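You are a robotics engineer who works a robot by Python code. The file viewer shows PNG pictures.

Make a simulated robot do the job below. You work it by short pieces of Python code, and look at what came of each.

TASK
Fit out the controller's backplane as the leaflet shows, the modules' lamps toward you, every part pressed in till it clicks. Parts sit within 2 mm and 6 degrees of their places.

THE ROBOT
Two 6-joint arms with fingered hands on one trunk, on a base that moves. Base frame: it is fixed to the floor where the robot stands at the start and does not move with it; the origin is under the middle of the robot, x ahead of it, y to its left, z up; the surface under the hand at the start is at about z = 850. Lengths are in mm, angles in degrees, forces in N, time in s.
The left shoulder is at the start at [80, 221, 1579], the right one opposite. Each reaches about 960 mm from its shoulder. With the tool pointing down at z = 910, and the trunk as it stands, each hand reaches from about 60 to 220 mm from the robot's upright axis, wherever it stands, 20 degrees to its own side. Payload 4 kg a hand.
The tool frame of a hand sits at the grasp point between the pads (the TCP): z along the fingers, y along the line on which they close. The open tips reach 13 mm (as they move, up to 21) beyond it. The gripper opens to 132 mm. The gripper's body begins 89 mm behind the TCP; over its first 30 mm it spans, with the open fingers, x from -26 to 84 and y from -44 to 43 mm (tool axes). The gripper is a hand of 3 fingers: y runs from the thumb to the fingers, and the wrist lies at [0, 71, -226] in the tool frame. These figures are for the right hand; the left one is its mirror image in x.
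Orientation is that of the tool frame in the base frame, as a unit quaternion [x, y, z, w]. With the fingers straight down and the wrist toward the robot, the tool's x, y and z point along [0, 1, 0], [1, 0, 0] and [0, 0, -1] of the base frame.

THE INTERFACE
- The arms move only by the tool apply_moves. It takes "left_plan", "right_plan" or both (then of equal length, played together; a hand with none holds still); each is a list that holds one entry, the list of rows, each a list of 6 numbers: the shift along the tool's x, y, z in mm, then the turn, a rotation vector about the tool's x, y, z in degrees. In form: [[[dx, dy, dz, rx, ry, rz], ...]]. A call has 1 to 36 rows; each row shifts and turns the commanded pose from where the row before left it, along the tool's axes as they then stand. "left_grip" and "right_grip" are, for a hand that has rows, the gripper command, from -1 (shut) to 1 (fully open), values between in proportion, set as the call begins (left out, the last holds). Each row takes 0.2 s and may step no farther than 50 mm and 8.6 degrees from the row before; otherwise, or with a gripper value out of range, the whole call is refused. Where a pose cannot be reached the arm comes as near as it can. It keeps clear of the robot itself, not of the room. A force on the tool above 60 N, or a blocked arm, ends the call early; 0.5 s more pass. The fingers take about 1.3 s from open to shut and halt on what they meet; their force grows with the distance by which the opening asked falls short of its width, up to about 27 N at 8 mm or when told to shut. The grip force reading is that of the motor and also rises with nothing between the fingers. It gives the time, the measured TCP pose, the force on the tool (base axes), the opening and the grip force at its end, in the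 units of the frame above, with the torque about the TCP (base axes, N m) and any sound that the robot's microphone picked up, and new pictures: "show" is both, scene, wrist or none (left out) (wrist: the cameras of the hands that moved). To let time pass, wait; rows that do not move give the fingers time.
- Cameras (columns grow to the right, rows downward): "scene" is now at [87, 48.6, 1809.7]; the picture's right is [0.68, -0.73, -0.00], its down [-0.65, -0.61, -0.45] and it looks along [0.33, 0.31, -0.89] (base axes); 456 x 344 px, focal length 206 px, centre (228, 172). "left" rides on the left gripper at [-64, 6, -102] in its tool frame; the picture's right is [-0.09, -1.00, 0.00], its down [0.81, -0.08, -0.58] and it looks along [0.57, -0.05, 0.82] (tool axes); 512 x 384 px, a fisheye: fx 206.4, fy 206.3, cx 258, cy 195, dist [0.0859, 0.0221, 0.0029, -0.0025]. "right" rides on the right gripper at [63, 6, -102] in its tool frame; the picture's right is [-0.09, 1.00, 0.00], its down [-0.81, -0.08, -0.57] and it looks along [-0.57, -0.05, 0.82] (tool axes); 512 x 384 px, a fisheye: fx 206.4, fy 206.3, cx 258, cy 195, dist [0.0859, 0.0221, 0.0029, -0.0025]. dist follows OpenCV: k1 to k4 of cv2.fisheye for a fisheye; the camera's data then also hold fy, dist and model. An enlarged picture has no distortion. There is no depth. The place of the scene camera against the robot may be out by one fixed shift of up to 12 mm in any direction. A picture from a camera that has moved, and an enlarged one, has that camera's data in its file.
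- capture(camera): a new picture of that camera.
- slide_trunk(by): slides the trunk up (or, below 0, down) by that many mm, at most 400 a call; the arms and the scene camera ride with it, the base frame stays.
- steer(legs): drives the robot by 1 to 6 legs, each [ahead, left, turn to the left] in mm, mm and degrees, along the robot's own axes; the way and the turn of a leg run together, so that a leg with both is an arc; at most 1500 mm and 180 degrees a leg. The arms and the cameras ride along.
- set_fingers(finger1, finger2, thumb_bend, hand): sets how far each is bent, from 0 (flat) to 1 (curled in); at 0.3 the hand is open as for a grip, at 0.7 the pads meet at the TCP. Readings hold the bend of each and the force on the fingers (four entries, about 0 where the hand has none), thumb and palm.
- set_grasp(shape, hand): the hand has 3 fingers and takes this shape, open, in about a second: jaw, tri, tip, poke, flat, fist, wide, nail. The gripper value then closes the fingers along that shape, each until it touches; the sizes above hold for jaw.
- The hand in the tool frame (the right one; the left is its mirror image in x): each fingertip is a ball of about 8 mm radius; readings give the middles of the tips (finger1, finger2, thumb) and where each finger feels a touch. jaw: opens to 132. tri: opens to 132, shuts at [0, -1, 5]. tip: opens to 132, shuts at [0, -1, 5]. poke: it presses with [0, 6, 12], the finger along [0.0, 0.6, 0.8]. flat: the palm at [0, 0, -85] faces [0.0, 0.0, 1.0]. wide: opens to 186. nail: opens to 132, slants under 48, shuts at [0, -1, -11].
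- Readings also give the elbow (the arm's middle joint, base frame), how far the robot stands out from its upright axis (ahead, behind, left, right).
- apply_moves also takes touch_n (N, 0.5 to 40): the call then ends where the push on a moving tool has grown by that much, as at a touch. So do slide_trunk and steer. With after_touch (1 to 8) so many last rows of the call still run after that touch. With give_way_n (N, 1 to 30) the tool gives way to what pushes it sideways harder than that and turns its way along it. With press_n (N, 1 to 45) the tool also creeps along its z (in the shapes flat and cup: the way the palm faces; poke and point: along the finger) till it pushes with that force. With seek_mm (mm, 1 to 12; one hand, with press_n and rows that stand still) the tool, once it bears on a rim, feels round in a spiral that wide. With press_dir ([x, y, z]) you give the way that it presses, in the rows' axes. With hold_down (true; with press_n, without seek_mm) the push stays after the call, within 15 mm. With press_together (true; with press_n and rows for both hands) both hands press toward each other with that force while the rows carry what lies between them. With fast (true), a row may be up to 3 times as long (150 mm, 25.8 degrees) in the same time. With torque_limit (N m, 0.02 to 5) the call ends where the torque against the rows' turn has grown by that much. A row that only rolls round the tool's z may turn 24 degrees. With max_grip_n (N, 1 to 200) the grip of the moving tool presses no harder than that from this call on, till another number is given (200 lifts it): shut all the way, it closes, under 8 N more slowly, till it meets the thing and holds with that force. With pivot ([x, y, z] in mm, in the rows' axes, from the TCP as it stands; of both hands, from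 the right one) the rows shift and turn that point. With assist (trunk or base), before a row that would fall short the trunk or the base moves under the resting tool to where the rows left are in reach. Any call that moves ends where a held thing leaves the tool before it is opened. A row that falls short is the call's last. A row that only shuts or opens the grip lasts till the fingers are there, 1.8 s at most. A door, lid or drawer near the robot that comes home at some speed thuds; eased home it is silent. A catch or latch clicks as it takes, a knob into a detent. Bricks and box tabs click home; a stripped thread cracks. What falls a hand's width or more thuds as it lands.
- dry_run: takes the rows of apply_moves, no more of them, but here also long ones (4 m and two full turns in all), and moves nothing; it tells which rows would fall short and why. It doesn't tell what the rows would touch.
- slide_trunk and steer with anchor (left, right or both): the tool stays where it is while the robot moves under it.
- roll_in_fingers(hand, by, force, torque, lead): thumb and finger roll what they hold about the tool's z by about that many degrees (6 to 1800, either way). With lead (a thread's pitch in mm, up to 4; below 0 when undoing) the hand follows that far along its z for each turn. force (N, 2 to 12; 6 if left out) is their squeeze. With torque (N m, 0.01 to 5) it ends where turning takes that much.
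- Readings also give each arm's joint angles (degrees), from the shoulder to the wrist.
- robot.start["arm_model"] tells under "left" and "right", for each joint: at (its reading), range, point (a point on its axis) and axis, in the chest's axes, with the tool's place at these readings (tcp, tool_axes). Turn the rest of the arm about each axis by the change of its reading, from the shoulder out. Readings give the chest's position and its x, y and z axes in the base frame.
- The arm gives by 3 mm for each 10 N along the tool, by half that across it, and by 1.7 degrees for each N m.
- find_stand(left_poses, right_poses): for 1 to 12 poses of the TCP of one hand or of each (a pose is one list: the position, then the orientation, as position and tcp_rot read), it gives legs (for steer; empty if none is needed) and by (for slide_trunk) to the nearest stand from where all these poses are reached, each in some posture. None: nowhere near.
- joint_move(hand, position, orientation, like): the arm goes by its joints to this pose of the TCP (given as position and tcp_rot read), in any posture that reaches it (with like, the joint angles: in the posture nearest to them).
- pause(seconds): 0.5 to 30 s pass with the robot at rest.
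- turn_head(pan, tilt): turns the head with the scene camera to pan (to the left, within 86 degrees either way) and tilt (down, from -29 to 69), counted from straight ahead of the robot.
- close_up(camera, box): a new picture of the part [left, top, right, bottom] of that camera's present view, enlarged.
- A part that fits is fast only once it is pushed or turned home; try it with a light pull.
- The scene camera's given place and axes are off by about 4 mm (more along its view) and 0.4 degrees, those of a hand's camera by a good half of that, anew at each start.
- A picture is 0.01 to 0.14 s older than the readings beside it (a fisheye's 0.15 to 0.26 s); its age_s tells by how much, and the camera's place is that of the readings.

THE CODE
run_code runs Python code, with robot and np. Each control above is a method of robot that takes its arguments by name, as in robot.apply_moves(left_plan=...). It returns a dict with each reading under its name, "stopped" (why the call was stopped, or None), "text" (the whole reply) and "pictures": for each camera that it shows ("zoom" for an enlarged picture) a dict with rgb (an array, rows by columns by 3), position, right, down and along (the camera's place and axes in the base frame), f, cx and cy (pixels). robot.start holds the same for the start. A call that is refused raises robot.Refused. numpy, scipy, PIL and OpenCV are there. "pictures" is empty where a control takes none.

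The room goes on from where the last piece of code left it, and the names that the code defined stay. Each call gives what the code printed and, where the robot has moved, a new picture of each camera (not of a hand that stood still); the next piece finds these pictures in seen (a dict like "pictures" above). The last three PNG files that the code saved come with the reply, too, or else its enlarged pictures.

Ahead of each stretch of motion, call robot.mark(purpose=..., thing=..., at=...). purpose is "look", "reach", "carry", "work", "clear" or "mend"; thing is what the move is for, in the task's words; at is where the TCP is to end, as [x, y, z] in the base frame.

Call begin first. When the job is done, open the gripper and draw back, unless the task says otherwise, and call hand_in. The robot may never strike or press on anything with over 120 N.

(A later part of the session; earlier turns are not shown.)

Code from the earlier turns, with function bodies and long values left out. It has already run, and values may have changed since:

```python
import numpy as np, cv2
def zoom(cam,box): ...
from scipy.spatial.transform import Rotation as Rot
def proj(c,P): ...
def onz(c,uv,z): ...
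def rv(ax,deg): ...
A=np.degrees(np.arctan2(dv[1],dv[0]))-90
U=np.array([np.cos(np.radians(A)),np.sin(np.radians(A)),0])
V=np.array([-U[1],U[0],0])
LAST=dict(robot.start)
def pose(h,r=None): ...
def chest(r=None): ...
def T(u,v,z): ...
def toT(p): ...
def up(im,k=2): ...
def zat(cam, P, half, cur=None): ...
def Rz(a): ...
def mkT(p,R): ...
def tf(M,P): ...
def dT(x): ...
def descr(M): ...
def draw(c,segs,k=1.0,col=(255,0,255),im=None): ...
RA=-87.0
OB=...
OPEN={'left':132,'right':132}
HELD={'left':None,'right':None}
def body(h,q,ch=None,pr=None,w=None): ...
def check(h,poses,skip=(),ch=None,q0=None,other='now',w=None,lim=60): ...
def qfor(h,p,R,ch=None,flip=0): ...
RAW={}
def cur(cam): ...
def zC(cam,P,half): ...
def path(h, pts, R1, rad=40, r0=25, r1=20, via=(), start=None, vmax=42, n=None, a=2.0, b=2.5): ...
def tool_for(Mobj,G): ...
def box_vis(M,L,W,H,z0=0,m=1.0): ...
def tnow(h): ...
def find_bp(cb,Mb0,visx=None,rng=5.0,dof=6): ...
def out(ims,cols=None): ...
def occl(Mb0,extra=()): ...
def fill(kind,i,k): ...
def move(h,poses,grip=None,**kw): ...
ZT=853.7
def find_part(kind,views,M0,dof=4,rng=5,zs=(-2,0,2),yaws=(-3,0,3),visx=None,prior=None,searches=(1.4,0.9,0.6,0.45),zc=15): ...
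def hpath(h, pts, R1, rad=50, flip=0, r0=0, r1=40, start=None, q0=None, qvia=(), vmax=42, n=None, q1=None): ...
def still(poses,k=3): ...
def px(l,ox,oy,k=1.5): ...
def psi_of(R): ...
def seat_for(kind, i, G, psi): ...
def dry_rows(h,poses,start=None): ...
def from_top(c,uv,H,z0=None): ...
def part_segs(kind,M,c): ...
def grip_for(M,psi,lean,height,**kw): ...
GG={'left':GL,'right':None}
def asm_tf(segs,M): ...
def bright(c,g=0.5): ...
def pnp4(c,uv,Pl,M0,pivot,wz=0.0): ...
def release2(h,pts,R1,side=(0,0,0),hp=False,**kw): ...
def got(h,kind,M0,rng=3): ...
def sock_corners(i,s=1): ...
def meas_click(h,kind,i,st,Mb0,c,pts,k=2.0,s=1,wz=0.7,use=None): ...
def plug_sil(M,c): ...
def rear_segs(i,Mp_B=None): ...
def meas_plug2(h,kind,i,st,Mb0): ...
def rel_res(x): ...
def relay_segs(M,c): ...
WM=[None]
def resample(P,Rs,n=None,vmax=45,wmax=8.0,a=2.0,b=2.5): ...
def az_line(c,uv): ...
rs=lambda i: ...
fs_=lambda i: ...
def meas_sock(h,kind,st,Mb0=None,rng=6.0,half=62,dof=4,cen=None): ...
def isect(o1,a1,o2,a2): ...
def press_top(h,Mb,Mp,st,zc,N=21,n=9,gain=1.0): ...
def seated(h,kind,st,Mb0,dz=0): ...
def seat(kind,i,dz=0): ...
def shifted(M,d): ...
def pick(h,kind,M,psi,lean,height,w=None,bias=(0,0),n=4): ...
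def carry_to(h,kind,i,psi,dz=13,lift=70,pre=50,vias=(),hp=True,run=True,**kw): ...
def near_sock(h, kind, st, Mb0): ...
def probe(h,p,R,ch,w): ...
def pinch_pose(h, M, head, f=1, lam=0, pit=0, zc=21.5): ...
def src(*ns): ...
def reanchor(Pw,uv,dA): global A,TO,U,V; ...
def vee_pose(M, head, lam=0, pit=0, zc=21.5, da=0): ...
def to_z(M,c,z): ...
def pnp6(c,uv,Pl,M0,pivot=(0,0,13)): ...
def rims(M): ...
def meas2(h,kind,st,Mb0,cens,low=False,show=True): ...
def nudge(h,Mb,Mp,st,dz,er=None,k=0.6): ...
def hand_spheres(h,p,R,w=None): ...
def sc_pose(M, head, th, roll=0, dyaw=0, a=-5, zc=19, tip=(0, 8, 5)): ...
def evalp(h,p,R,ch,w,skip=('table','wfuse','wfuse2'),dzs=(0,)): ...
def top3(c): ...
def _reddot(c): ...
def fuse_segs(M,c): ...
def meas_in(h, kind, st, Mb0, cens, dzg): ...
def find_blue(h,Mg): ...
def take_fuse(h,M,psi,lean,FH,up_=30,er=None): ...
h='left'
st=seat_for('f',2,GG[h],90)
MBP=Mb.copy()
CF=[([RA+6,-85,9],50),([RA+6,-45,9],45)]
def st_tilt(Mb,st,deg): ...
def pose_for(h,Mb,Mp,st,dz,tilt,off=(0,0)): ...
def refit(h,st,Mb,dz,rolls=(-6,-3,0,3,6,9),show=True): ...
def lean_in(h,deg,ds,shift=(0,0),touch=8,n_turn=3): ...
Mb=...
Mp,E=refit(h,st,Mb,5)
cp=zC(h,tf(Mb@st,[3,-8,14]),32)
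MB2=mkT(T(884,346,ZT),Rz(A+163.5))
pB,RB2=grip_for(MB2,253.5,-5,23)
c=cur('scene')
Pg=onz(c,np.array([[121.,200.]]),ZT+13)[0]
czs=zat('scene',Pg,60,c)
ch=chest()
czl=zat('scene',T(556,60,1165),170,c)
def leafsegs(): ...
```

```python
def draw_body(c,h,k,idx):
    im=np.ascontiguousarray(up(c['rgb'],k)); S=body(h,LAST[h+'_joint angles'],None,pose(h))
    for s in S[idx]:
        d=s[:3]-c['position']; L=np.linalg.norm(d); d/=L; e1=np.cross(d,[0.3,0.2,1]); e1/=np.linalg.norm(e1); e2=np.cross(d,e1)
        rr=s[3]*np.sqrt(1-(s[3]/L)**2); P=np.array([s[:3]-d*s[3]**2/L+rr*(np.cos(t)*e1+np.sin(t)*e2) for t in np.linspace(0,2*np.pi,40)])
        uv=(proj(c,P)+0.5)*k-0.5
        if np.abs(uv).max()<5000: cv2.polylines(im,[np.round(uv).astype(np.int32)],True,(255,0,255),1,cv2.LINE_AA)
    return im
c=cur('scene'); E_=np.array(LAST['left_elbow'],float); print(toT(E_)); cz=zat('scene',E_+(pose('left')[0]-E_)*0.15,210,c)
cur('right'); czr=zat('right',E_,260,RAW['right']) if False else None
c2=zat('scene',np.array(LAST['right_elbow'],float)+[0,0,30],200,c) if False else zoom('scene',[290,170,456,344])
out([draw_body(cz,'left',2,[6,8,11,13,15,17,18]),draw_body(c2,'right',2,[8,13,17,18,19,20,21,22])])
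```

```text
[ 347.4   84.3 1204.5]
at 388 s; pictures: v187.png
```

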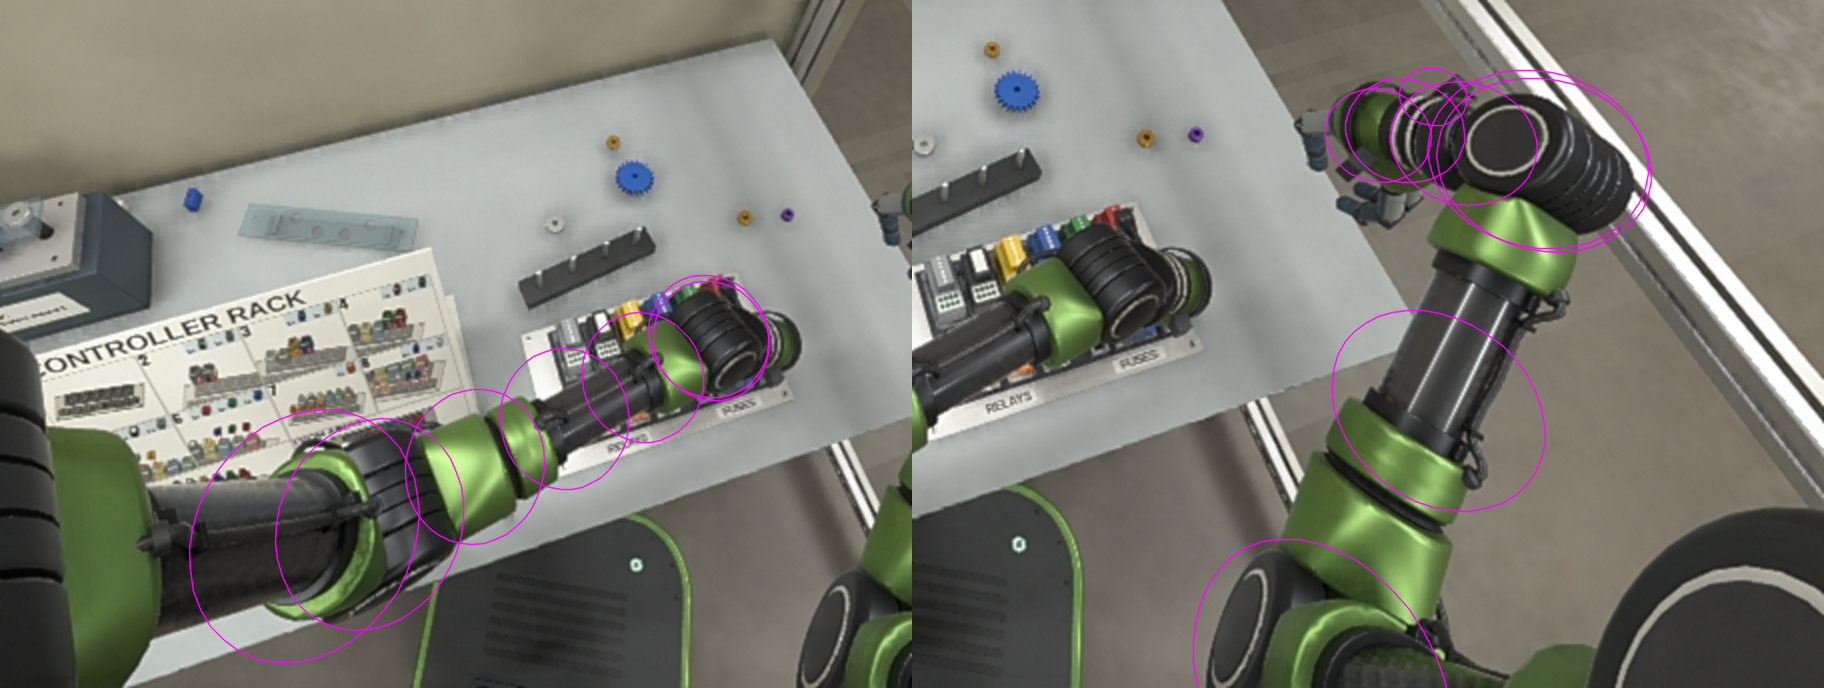

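```python
h='left'; p0,R0=pose(h); pe=T(835,-60,955); OPEN[h]=17
for via in ([T(600,-300,1060),T(790,-190,1040)],[T(560,-310,1030),T(740,-200,1010)],[T(620,-330,1100),T(800,-200,1080)]):
    WM[0]=10.2
    ps_=release2(h,[p0+[0,0,70]]+via+[pe],RB2,side=(0,2.2),hp=True,r0=55,r1=15,rad=60); WM[0]=None
    Q=check(h,ps_,lim=50,skip=('f2','f3','plate','table')); print(np.abs(np.diff(Q,axis=0)).max(0).round(), [int(np.degrees(np.arccos(-R[2,2]))) for p,R in ps_[::3]])
```

```text
left rows 28 bad [] end q [-7.0, 29.0, 0.0, 52.0, -40.0, -90.0, -70.0] minmargin 12.0 {'leaf': (6, 23), 'm3': (39, 0), 'm4': (35, 3), 'mf4': (46, 4), 'm5': (35, 3), 'mf5': (46, 4), 'p4': (36, 0), 'p5': (35, 0), 'r3': (40, 0)}
[ 4.  4.  0.  9.  5.  6. 13.] [4, 4, 21, 41, 56, 60, 54, 39, 17, 4]
left rows 28 bad [] end q [-7.0, 29.0, 0.0, 52.0, -40.0, -90.0, -70.0] minmargin 12.0 {'leaf': (-4, 22), 'm3': (39, 0), 'm4': (35, 3), 'mf4': (46, 4), 'm5': (35, 3), 'mf5': (46, 4), 'p4': (35, 5), 'p5': (35, 0), 'r3': (40, 0)}
[ 4.  5.  0.  9.  5.  6. 13.] [4, 4, 21, 41, 55, 60, 54, 39, 17, 4]
left rows 29 bad [] end q [-7.0, 29.0, 0.0, 52.0, -40.0, -90.0, -70.0] minmargin 11.7 {'leaf': (14, 24), 'm3': (39, 0), 'm4': (36, 0), 'm5': (36, 3), 'mf5': (48, 4), 'p4': (36, 0), 'p5': (35, 0), 'r3': (40, 0)}
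[ 4.  4.  0.  9.  5.  6. 13.] [4, 4, 20, 40, 54, 60, 57, 44, 24, 4]
at 388 s; pictures: none, as the robot has not moved
```

```python
pe=T(835,-110,965)
ps_=release2(h,[p0+[0,0,70],T(600,-335,1070),T(800,-270,1040),pe],RB2,side=(0,2.2),hp=True,r0=55,r1=50,rad=70)
Q=check(h,ps_,lim=60,skip=('f2','f3','plate','table')); print(dry_rows(h,ps_) if len(ps_)<=36 else 'long')
ps2=path(h,[T(872,10,925),T(882,200,906),pB+[0,0,26]-V*14],RB2,rad=80,start=ps_[-1],vmax=38)
Q2=check(h,ps2,q0=Q[-1],lim=60,w=24)
```

```text
left rows 34 bad [] end q [-11.0, 36.0, 0.0, 43.0, -39.0, -90.0, -65.0] minmargin 12.0 {'leaf': (47, 26), 'm3': (39, 0), 'mf3': (58, 0), 'm4': (35, 3), 'mf4': (47, 4), 'm5': (34, 3), 'mf5': (46, 4), 'p4': (36, 0), 'p3': (56, 0), 'p5': (35, 0), 'r3': (40, 0), 'other': (59, 12)}
([], '')
left rows 14 bad [] end q [36.0, 28.0, 0.0, 47.0, -40.0, -57.0, -99.0] minmargin 25.8 {'leaf': (14, 9), 'wall': (20, 13), 'sample': (40, 13), 'table': (38, 10), 'sample1': (56, 13), 'bf2': (13, 12)}
at 388 s; pictures: scene
```

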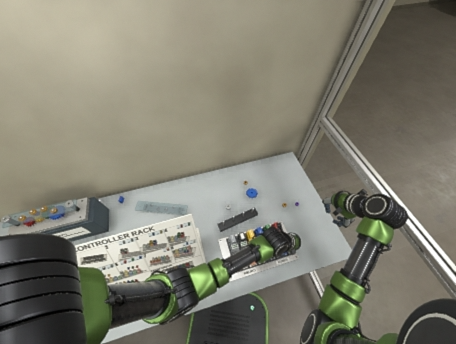

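```python
robot.mark(purpose='reach',thing='second blue fuse',at=[float(x) for x in pB])
r=move(h,ps_,grip=17)
c=cur('scene'); cchk=zat('scene',tf(MBP,[-45,-20,20]),120,c); out([up(cchk['rgb'],2)])
```

```text
left t=395.6 stop=None uvz=[835.3, -109.7, 965.3] F=[0.1, 0.0, -0.2] w=16.7 q=[-11, 34, 0, 46, -39, -92, -66] chest=1572.1 err=[0.3, 0.3, 0.3]
at 396 s; pictures: scene, left, v188.png
```

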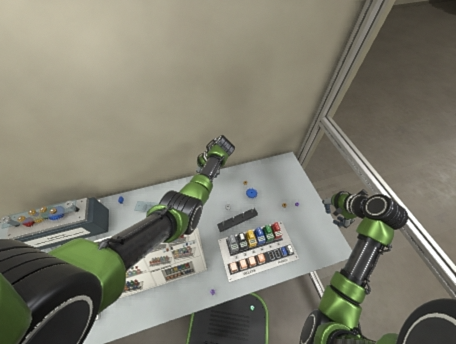

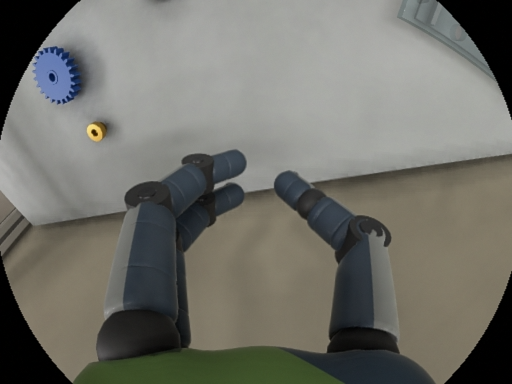

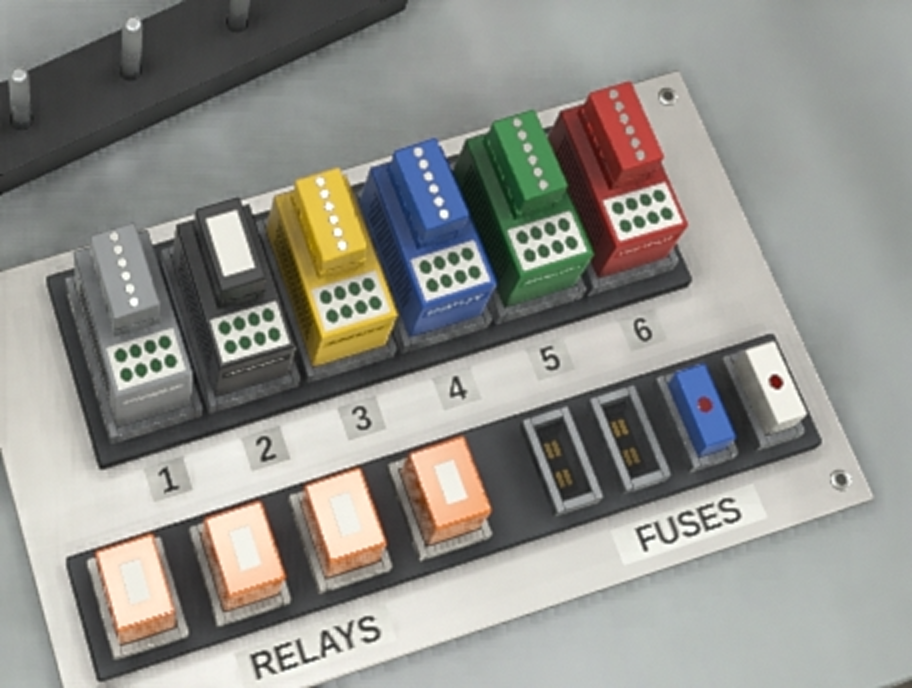

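```python
cur(h); cl=RAW[h]
def edge_pts(c,cols,r0,r1):
    g=cv2.GaussianBlur(c['rgb'].astype(np.float32).mean(2),(0,0),1.0); o=[]
    for x in cols:
        d=np.diff(g[r0:r1,x]); j=np.argmin(d); o.append([x,r0+j+0.5])
    return np.array(o)
ce=zC(h,T(933,-20,ZT),110); out([draw(ce,[(T(933,-300,ZT-1.5),T(933,200,ZT-1.5),None)],1.6)])
uv=edge_pts(cl,[360,400,440,480],140,200); print(toT(onz(cl,uv,ZT-1.5)).round(1).tolist())
uv=edge_pts(cl,[50,80,110],195,240); print(toT(onz(cl,uv,ZT-1.5)).round(1).tolist())
c=cur('scene'); czg=zat('scene',T(800,130,860),150,c); print(toT(onz(czl,px([[1090,217],[1375,242],[1363,295],[1072,268]],866,0,1.9),ZT+8)).round().tolist())
```

```text
[[928.2, 5.9, 852.2], [930.0, 65.3, 852.2], [930.1, 133.2, 852.2], [930.2, 215.0, 852.2]]
[[923.0, -560.8, 852.2], [923.7, -456.2, 852.2], [926.2, -377.5, 852.2]]
[[847.0, 269.0, 862.0], [749.0, 29.0, 862.0], [703.0, 48.0, 862.0], [801.0, 287.0, 862.0]]
at 396 s; pictures: v189.png
```

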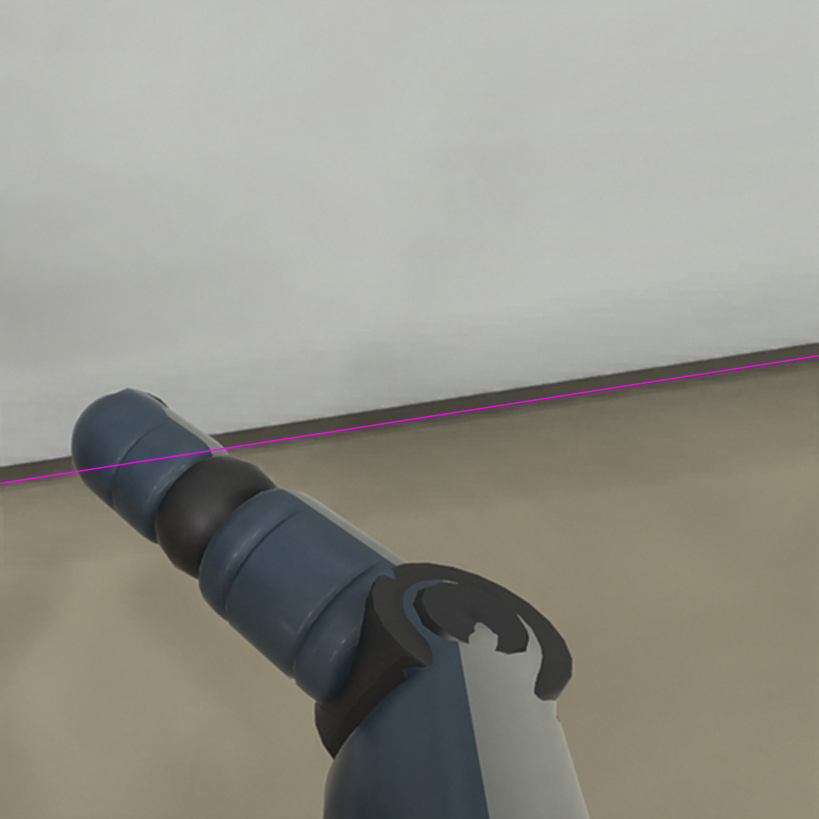

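```python
ps2=still(path(h,[T(868,10,925),T(879,200,906),pB+[0,0,26]-V*10-U*3],RB2,rad=80,vmax=38),2)
Q2=check(h,ps2,lim=40,w=24); b=dry_rows(h,ps2); print(b)
if not b[0]:
    r=move(h,ps2,grip=24); M1,cz=find_blue(h,MB2); cw=zC(h,T(890,410,875),75); out([draw(cz,part_segs('fuse',M1,cz),1.7),up(cw['rgb'],1.7)])
```

```text
left rows 16 bad [] end q [37.0, 27.0, 0.0, 48.0, -39.0, -57.0, -100.0] minmargin 25.2 {'leaf': (9, 8), 'wall': (23, 13), 'sample': (35, 13), 'table': (38, 10), 'bf2': (13, 12)}
([], '')
left t=399.8 stop=None uvz=[879.6, 334.7, 905.3] F=[0.9, 0.1, 0.8] w=23.6 q=[37, 26, 0, 51, -39, -57, -101] chest=1573.6 err=[-1.0, -1.1, -1.9]
  >> left_mean force: [-0.02, 0.15, -0.07]
[877.9 347.3 868.7]
fit [(246, 1)] med 0.014 inl 1.0
([879.5, 345.24, 854.55], [161.53, 0.0, 0.0])
at 400 s; pictures: scene, left, v190.png
```

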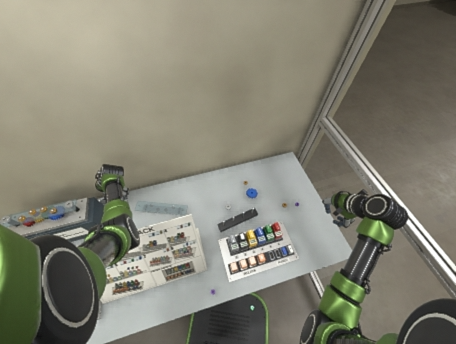

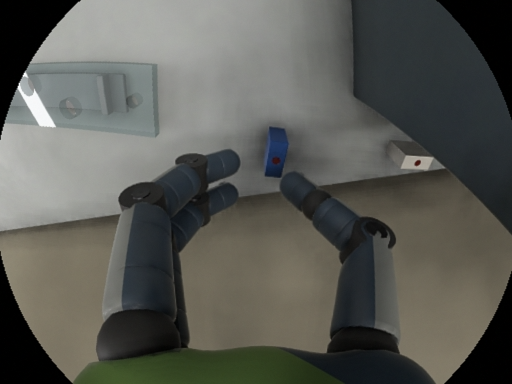

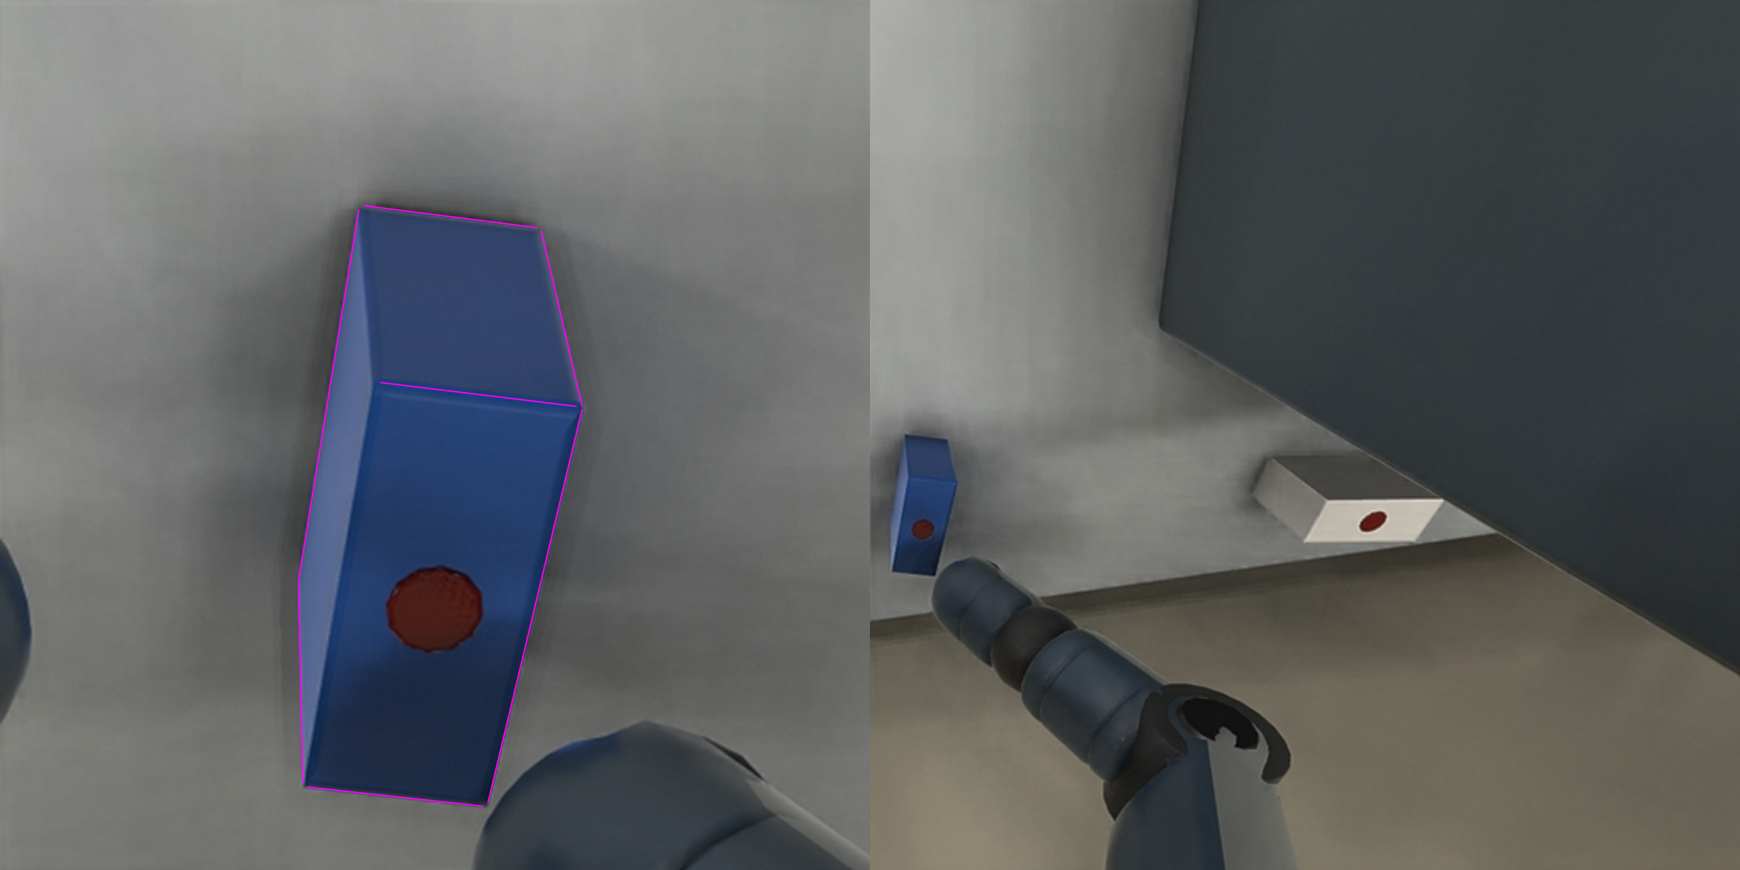

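```python
P=onz(RAW[h],np.array([[412.,156.]]),ZT+13)[0]; cz2=zC(h,P,30)
Mw2n=find_part('fuse',cz2,mkT(np.r_[P[:2],854],Rz(A+79)),dof=4,rng=5,zc=13,zs=(0,),visx=lambda c,P_:~((toT(P_)[:,1]>455)&(P_[:,2]<875))); Mw2n=to_z(Mw2n,cz2,854); print('W2',descr(Mw2n))
print('box corner',toT(onz(cw,px([[1160,325],[1197,0]],870,0,1.7),854)).round(1).tolist(),'table edge',toT(onz(cw,px([[875,621],[1495,535]],870,0,1.7),854)).round(1).tolist())
W2N=Mw2n.copy(); imW=draw(cz2,part_segs('fuse',Mw2n,cz2),1.5); out([imW])
M2=take_fuse(h,M1,251.5,-5,23.2,up_=20)
```

```text
fit [(57, 0)] med 0.031 inl 0.84
W2 ([900.78, 466.36, 854.0], [79.51, 0.0, 0.0])
box corner [[850.3, 408.6, 854.0], [796.7, 408.3, 854.0]] table edge [[928.7, 322.8, 854.0], [930.7, 516.1, 854.0]]
left rows 4 bad [] end q [38.0, 30.0, 0.0, 39.0, -42.0, -50.0, -97.0] minmargin 36.6 {'leaf': (24, 0), 'wall': (25, 0), 'sample': (25, 1)}
left t=400.6 stop=None uvz=[878.9, 345.5, 880.9] F=[0.2, -0.3, 0.2] w=23.6 q=[38, 28, 0, 42, -41, -51, -99] chest=1573.6 err=[-0.1, 0.4, -0.7]
  >> left_mean force: [0.16, 0.08, -0.12]
fit [(213, 1)] med 0.022 inl 0.96
([880.02, 346.96, 852.05], [161.84, 0.0, 0.0])
tips in part [[12.1, 23.2, 23.3], [-12.4, 22.4, 25.2], [0.1, -18.4, 24.6]]
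last step [ 0.4  2.  -1.6]
left t=402.0 stop=None uvz=[879.5, 346.5, 879.5] F=[0.0, -0.5, 0.0] w=8.6 q=[38, 28, 0, 42, -42, -50, -98] chest=1573.6 err=[0.2, -1.2, 0.4]
  >> left_mean force: [-0.16, -0.11, 0.25]
fit [(210, 1)] med 0.026 inl 0.91
([880.52, 345.12, 855.93], [164.8, 1.01, -2.84]) tips in part [[13.4, 11.6, 18.6], [-11.2, 10.6, 20.7], [-0.5, -11.1, 20.2]] [10.5, 11.5, 0.0, 0.1, 22.1, 0.0] [[-12.7, 12.9, 5.3], [11.9, 10.7, 5.0], [0.1, -10.4, 3.5]]
at 402 s; pictures: scene, left, v191.png, v192.png
```

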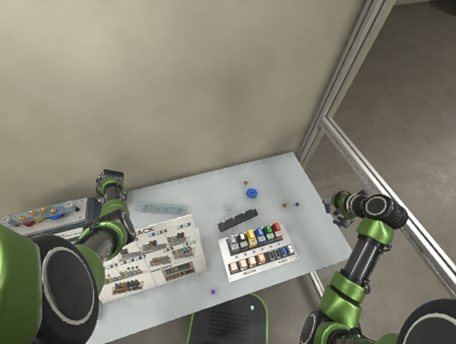

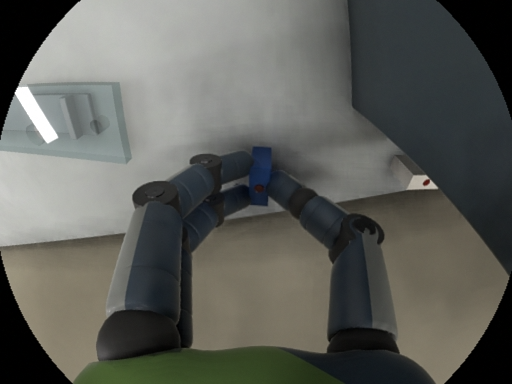

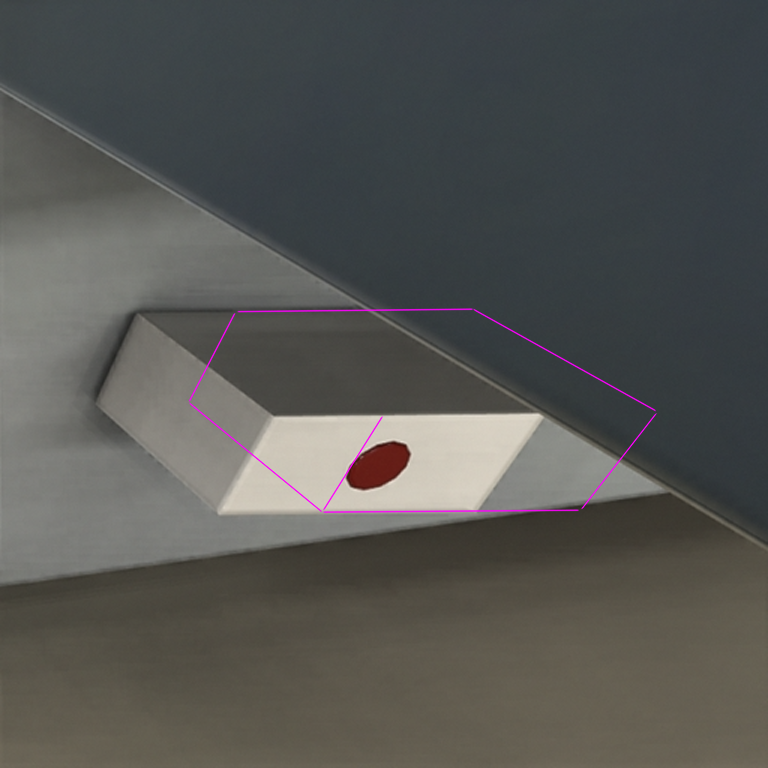

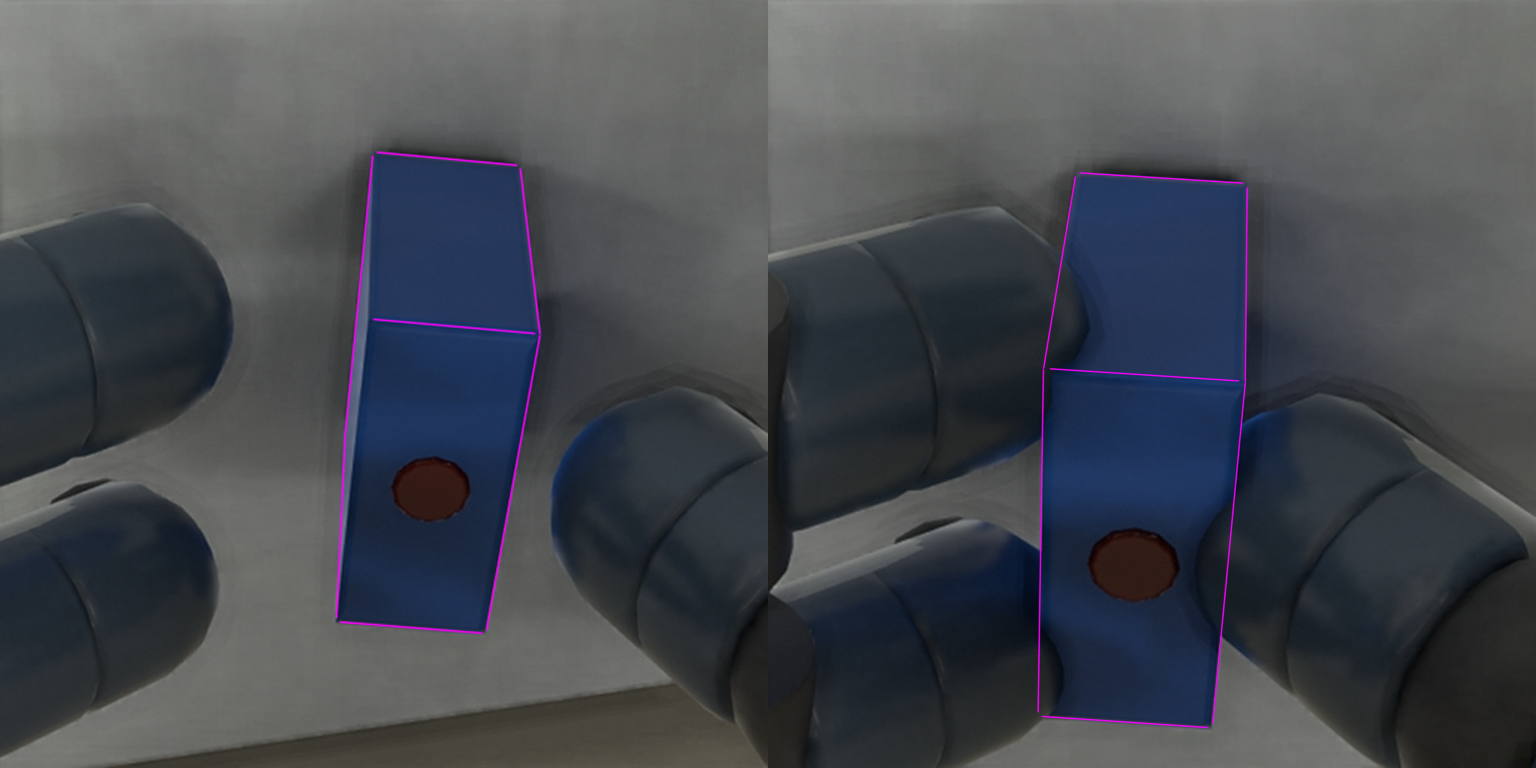

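```python
M0=from_top(cz2,px([[274,415],[543,414],[479,510],[219,513]],0,0,1.5),26,853.5); W2N=find_part('fuse',cz2,M0,dof=4,rng=1.4,zc=13,zs=(-1,0,1),visx=lambda c,P_:~((toT(P_)[:,1]>452)&(P_[:,2]<877))); print('W2',descr(M0),descr(W2N))
OB.pop('bf2',None); p0,R0=pose(h)
pe=T(835,-110,975)
psA=path(h,[p0+[0,0,24]-V*6,T(879,200,915),T(868,10,932),pe],R0,rad=30,vmax=38); QA=check(h,psA,lim=40); print(dry_rows(h,psA))
st=seat_for('f',1,GG[h],90); p1,R1=tool_for(MBP@st@dT([0,0,15,0,0,0])@st_tilt(MBP,st,3),GG[h]); print(toT(p1).round(),psi_of(R1),qfor(h,p1,R1).round())
psB=hpath(h,[T(800,-270,1040),T(600,-335,1070),p1+[0,0,60],p1],R1,r0=50,r1=45,rad=70,start=psA[-1],q0=QA[-1]); QB=check(h,psB,q0=QA[-1],lim=45)
```

```text
top size [27.9, 11.8]
fit [(135, 1)] med 0.03 inl 0.9
W2 ([899.12, 455.75, 853.7], [79.5, 0.0, 0.0]) ([898.03, 454.42, 854.95], [79.68, 0.0, 0.0])
left rows 15 bad [] end q [-11.0, 34.0, 0.0, 48.0, -40.0, -91.0, -68.0] minmargin 23.7 {'leaf': (7, 4), 'wall': (26, 0), 'sample': (29, 0), 'table': (13, 0)}
([], '')
[ 414. -302.  905.] 86.42130374725798 [-50.   6.   0.  78.  21. -48. 154.]
left rows 31 bad [] end q [-50.0, 6.0, 0.0, 78.0, 21.0, -48.0, 154.0] minmargin 15.9 {'plate': (-3, 30), 'table': (25, 30), 'm3': (34, 30), 'm4': (33, 30), 'mf4': (44, 25), 'm5': (35, 27), 'mf5': (43, 25), 'p4': (32, 25), 'p5': (32, 25), 'r3': (34, 30), 'f3': (27, 30), 'f2': (4, 30)}
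at 402 s; pictures: scene
```

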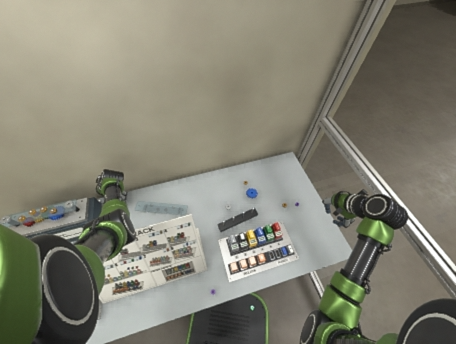

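```python
psA=path(h,[p0+[0,0,20]-V*6,T(880,200,902),T(868,10,926),pe],R0,rad=30,vmax=38); QA=check(h,psA,lim=40)
robot.mark(purpose='carry',thing='second blue fuse',at=[float(x) for x in p1-[0,0,14]])
r=move(h,psA)
if not r['stopped']:
    im=got(h,'fuse',tnow(h)@GG[h],rng=1.5)
    p1,R1=tool_for(MBP@st@dT([0,0,17,0,0,0]),GG[h])
    psB=still(hpath(h,[T(800,-270,1040),T(600,-335,1070),p1+[0,0,60],p1],R1,r0=50,r1=45,rad=70)); QB=check(h,psB,lim=30); b=dry_rows(h,psB); print(b)
    if not b[0]:
        r=move(h,psB); CF=[([RA+6,-62,9],46)]; Mb,Mp,E=meas2(h,'fuse',st,MBP,CF)
```

```text
left rows 15 bad [] end q [-11.0, 34.0, 0.0, 48.0, -40.0, -91.0, -68.0] minmargin 23.7 {'leaf': (9, 4), 'wall': (25, 3), 'sample': (31, 0), 'table': (12, 0)}
left t=406.3 stop=None uvz=[836.2, -110.3, 974.9] F=[-0.2, -0.4, 0.8] w=8.1 q=[-12, 33, 0, 51, -40, -93, -69] chest=1573.0 err=[1.2, -0.3, -0.1]
fit [(0, 0)] med 0.0 inl 1.0
([882.42, 346.26, 854.04], [161.81, 0.86, -2.89]) tips in part [[-89.5, 455.8, 136.6], [-114.1, 453.6, 138.7], [-102.2, 431.0, 138.7]] [10.3, 10.9, 0.0, 0.0, 21.2, 0.1] [[-12.7, 12.9, 5.3], [11.9, 10.7, 5.0], [0.1, -11.8, 3.0]]
left rows 32 bad [(7, 'lim', [-28.0, 47.0, 0.0, 40.0, -11.0, -117.0, -7.0]), (8, 'lim', [-31.0, 44.0, 0.0, 46.0, -5.0, -121.0, 4.0]), (9, 'lim', [-33.0, 41.0, 0.0, 52.0, 1.0, -124.0, 17.0]), (10, 'lim', [-35.0, 37.0, 0.0, 60.0, 8.0, -126.0, 29.0])] end q [106.0, -58.0, 0.0, 139.0, 2.0, -119.0, 10.0] minmargin -40.9 {'leaf': (-6, 5), 'plate': (-1, 28), 'table': (4, 0), 'f2': (15, 28), 'other': (21, 26)}
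([7, 8, 9, 10, 11, 12, 13, 14, 15, 16, 17, 22, 23, 24, 25, 26, 27, 28], 'row 8: joint 5 at its end (1 is at the shoulder)')
at 406 s; pictures: scene, left, 1131_zoom.png
```

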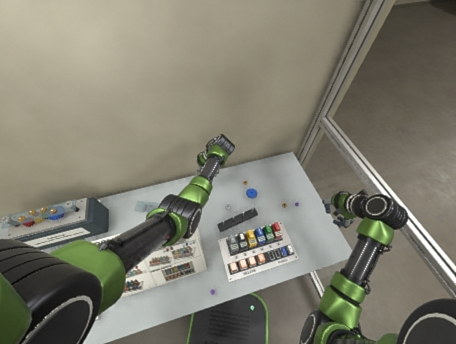

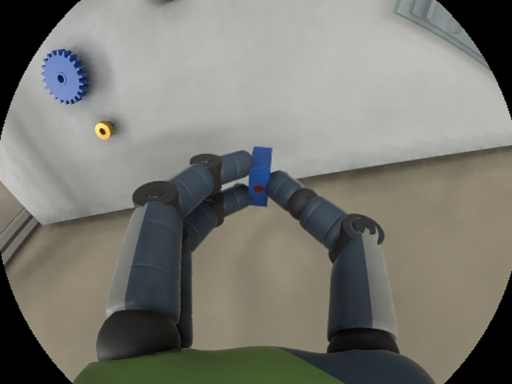

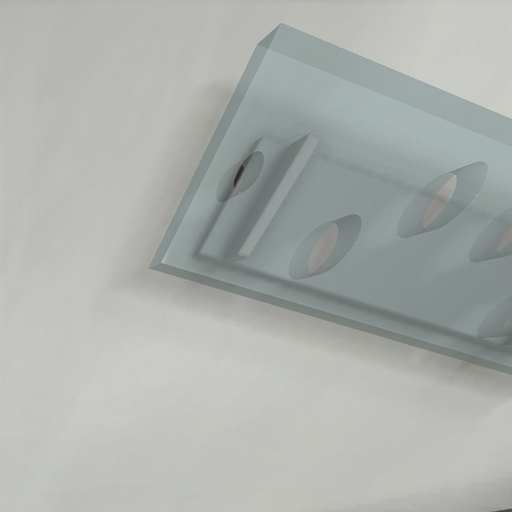

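```python
Mold=mkT(T(880.52,345.12,855.93),Rz(A)@Rot.from_euler('ZYX',[164.8,1.01,-2.84],degrees=True).as_matrix()); GG[h]=np.linalg.inv(mkT(p0,R0))@Mold
def regot(h,kind,rng=2.5):
    cur(h); return got(h,kind,tnow(h)@GG[h],rng=rng)
im=regot(h,'fuse'); out([im])
p1,R1=tool_for(MBP@st@dT([0,0,17,0,0,0]),GG[h]); print(toT(p1).round(1),psi_of(R1))
psB=still(hpath(h,[T(800,-270,1040),T(600,-335,1070),p1+[0,0,60],p1],R1,r0=50,r1=45,rad=70)); QB=check(h,psB,lim=30); b=dry_rows(h,psB); print(b)
```

```text
fit [(195, 1)] med 0.024 inl 0.99
([838.17, -111.2, 951.57], [164.51, 0.87, -4.91]) tips in part [[13.3, 11.6, 18.5], [-11.2, 10.4, 20.6], [-0.4, -12.7, 19.8]] [10.3, 10.9, 0.0, 0.0, 21.2, 0.1] [[-12.7, 12.9, 5.3], [11.9, 10.7, 5.0], [0.1, -11.8, 3.0]]
[ 413.8 -303.9  906.3] 86.70537844797143
left rows 34 bad [] end q [-51.0, 9.0, 0.0, 75.0, 17.0, -52.0, 157.0] minmargin 12.7 {'plate': (-1, 30), 'table': (27, 30), 'f3': (25, 30), 'f2': (3, 30)}
([], '')
at 406 s; pictures: scene, v193.png
```

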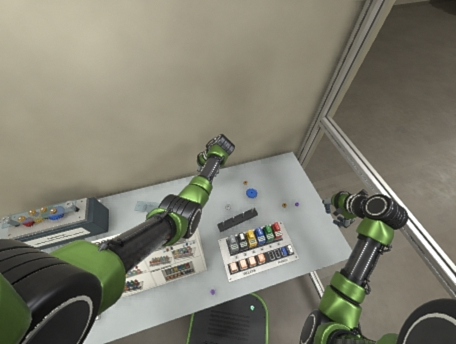

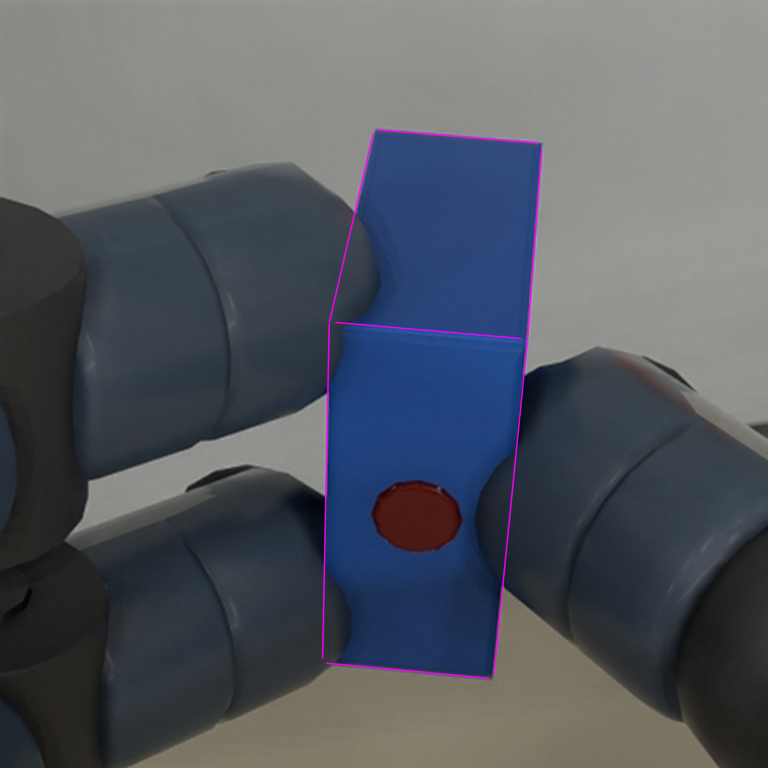

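```python
p1,R1=tool_for(MBP@st@dT([0,0,16,0,0,0])@st_tilt(MBP,st,4),GG[h])
psB=still(hpath(h,[T(800,-270,1040),T(600,-335,1070),p1+[0,0,60],p1],R1,r0=50,r1=45,rad=70)); QB=check(h,psB,lim=30); b=dry_rows(h,psB); print(b)
if not b[0]:
    r=move(h,psB); CF=[([RA+6,-62,9],46)]; Mb,Mp,E=meas2(h,'fuse',st,MBP,CF)
```

```text
left rows 34 bad [] end q [-50.0, 6.0, 0.0, 78.0, 20.0, -49.0, 155.0] minmargin 14.9 {'plate': (-2, 30), 'table': (26, 30), 'f3': (27, 30), 'f2': (4, 30)}
([], '')
left t=413.1 stop=None uvz=[411.8, -301.2, 906.6] F=[-0.4, 0.5, 0.3] w=8.0 q=[-51, 6, 0, 79, 20, -49, 155] chest=1572.6 err=[-2.0, 1.1, 1.2]
  >> left_mean force: [-0.14, -0.13, -0.21]
fit [(222, 1)] med 0.028 inl 1.0
slip [-0.3  0.5  0.2] 3.03
fit [(138, 0)] med 0.028 inl 1.0
bp ([502.02, -229.2, 865.7], [-0.51, 0.0, 0.0])
part vs seat: da,db,dz [0.37, -0.22, 16.51] roll,pitch,yaw [-1.55, -1.12, -1.36]
at 413 s; pictures: scene, left, v194.png
```

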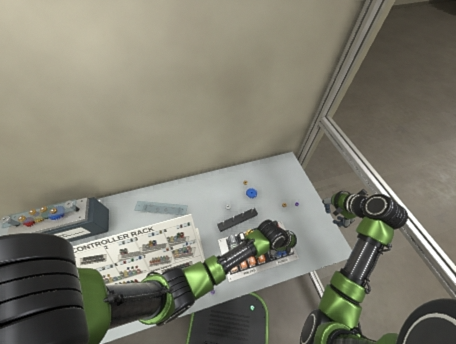

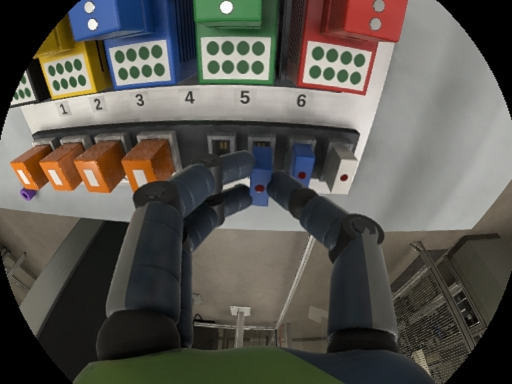

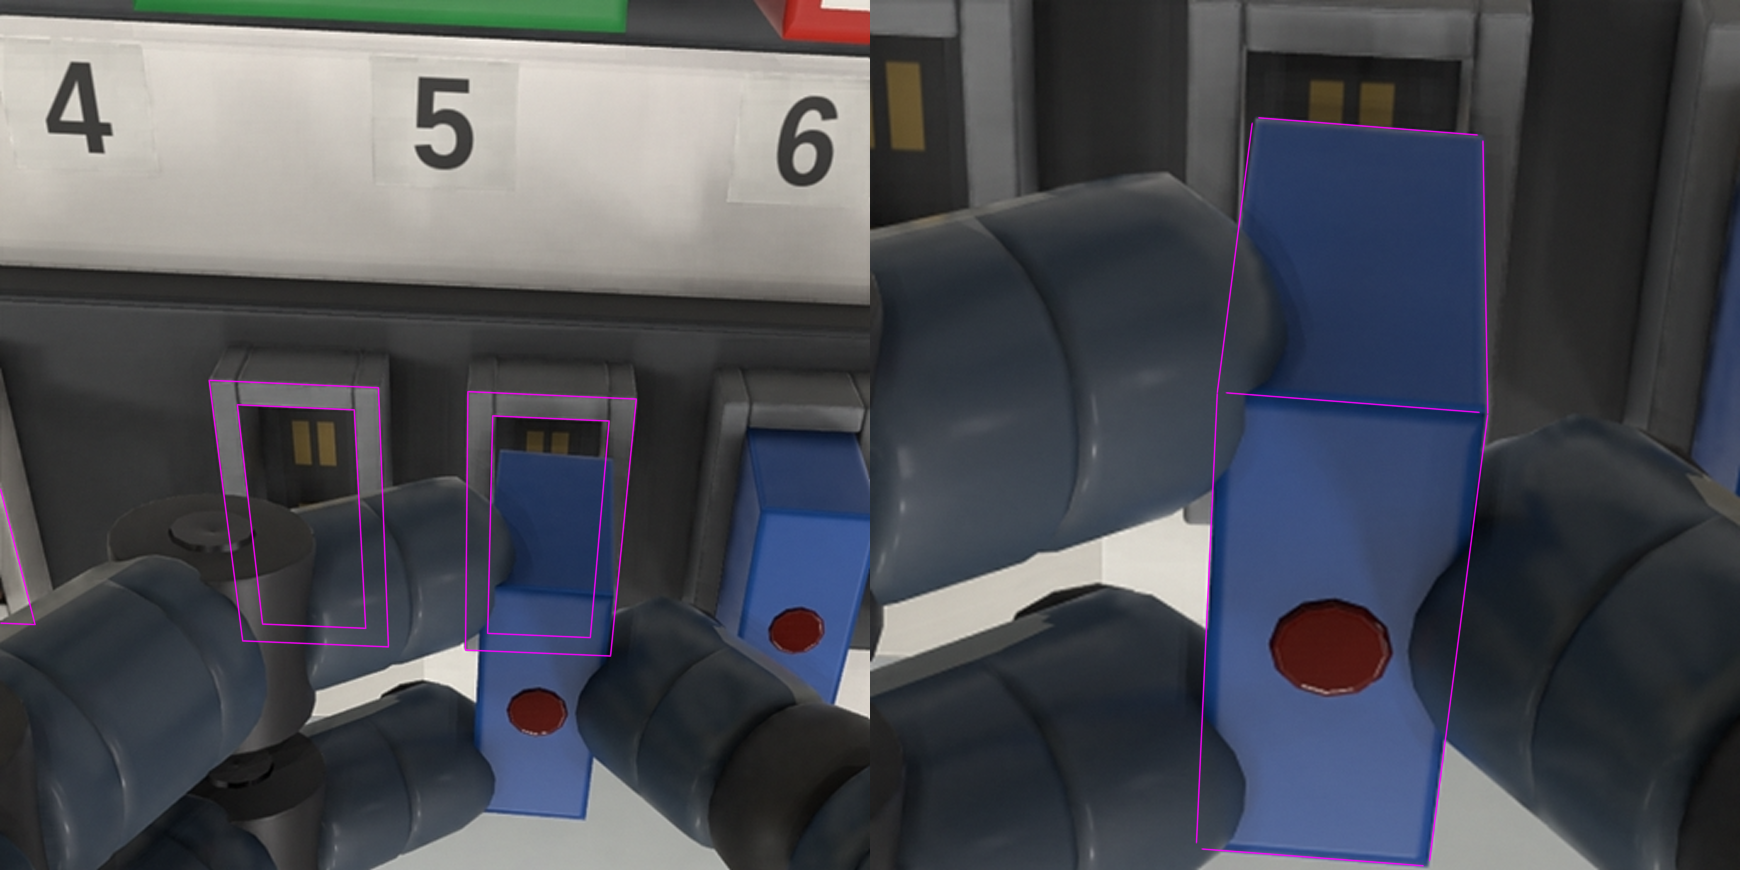

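```python
p,R=pose_for(h,Mb,Mp,st,10.4,3.5); r=move(h,still([(p+[0,0,2.5],R),(p,R)],3))
def mb_now(Mb0,dz):
    cur(h); Mb=find_bp([zC(h,tf(Mb0,c_),hf) for c_,hf in CF],Mb0,occl(Mb0,[box_vis(Mb0@st@dT([0,0,dz,0,0,0]),28,12,26,m=2.5)]),rng=3.5,dof=4); print(descr(Mb)); return Mb
Mb=mb_now(Mb,10.4); Mp,E=refit(h,st,Mb,10.4)
```

```text
left t=414.2 stop=None uvz=[413.9, -300.4, 899.8] F=[0.7, 0.6, 0.9] w=8.1 q=[-50, 5, 0, 79, 22, -46, 155] chest=1572.6 err=[2.0, -0.2, -0.7]
  >> left_mean force: [0.67, 0.1, 0.36]
fit [(84, 0)] med 0.033 inl 1.0
([501.14, -229.56, 866.66], [-0.19, 0.0, 0.0])
edges 215 dot px 5.0
part vs seat: da,db,dz [0.46, 0.24, 9.38] roll,pitch,yaw [-3.23, -1.95, -0.03]
grip point vs seat [-0.3  1.5 31.3]
tips in part [[13.4, 11.0, 19.5], [-10.6, 10.4, 20.9], [0.7, -12.3, 20.2]] [10.5, 10.5, 0.0, 0.0, 21.0, 0.0]
at 414 s; pictures: scene, left, v195.png
```

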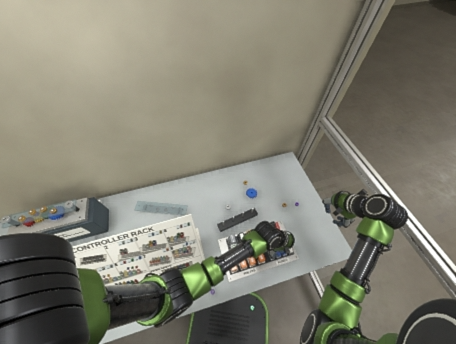

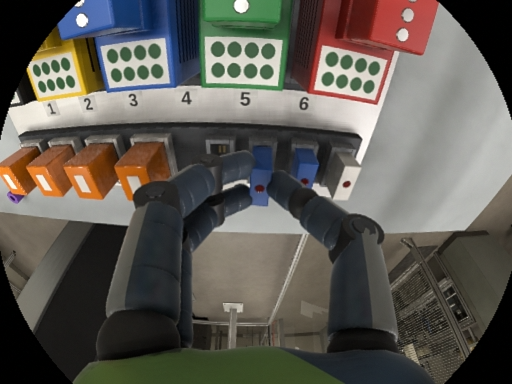

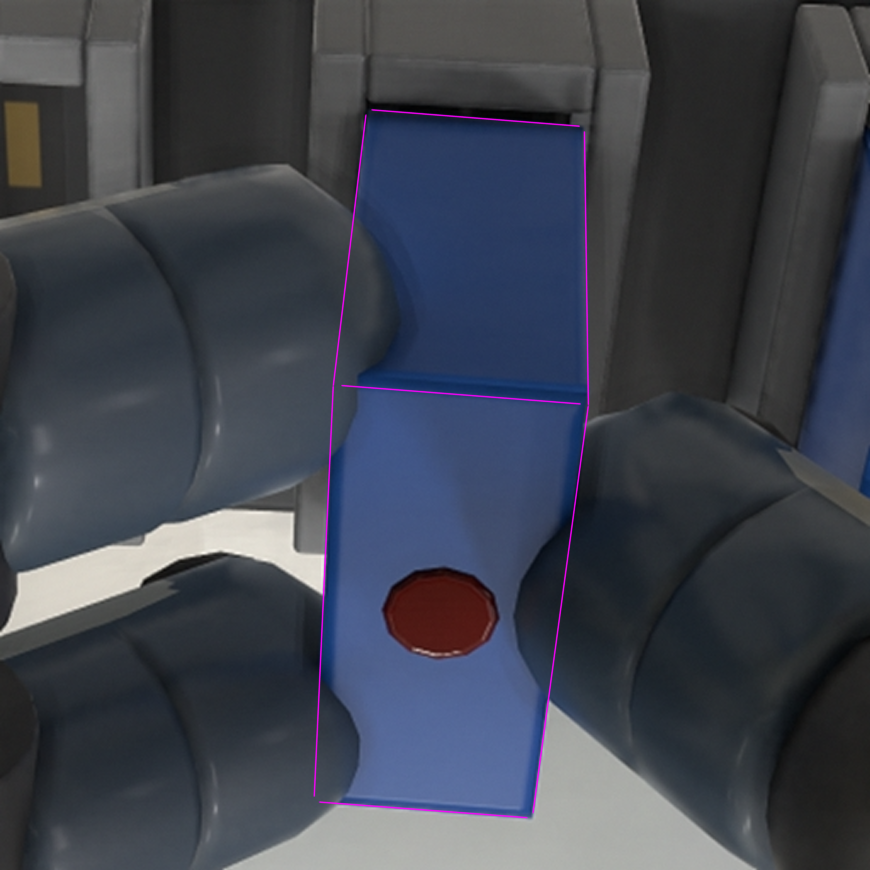

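```python
robot.mark(purpose='work',thing='second blue fuse',at=[float(x) for x in pose(h)[0]-[0,0,9]])
r=lean_in(h,8,[1.2,2.4,3.8,5.4,7.0,8.6],shift=(0,-0.6),n_turn=4)
Mb=mb_now(Mb,5); Mp,E=refit(h,st,Mb,5)
```

```text
left t=415.9 stop=stopped in row 6 (left hand): the force on the tool changed by as much as was asked; the c uvz=[413.3, -298.5, 897.4] F=[-0.6, 3.7, 0.4] w=9.0 q=[-49, 1, 0, 81, 29, -38, 148] chest=1572.3 err=[-0.6, 1.9, 6.3]
went 2.4 [12.1, 11.6, 0.0, 0.0, 20.6, 0.0] [[-11.5, 5.6, 3.5], [11.0, 4.8, 5.0], [-0.3, -6.5, 3.1]]
fit [(90, 0)] med 0.032 inl 1.0
([504.01, -229.95, 871.77], [-0.49, 0.0, 0.0])
edges 106 dot px 11.7
part vs seat: da,db,dz [1.26, 2.55, 5.71] roll,pitch,yaw [-3.45, -3.11, -0.04]
grip point vs seat [ 0.1  3.9 27.6]
tips in part [[9.5, 8.8, 12.2], [-14.8, 9.5, 15.7], [-4.7, -13.6, 16.0]] [12.1, 11.6, 0.0, 0.0, 20.6, 0.0]
at 416 s; pictures: scene, left, v196.png
```

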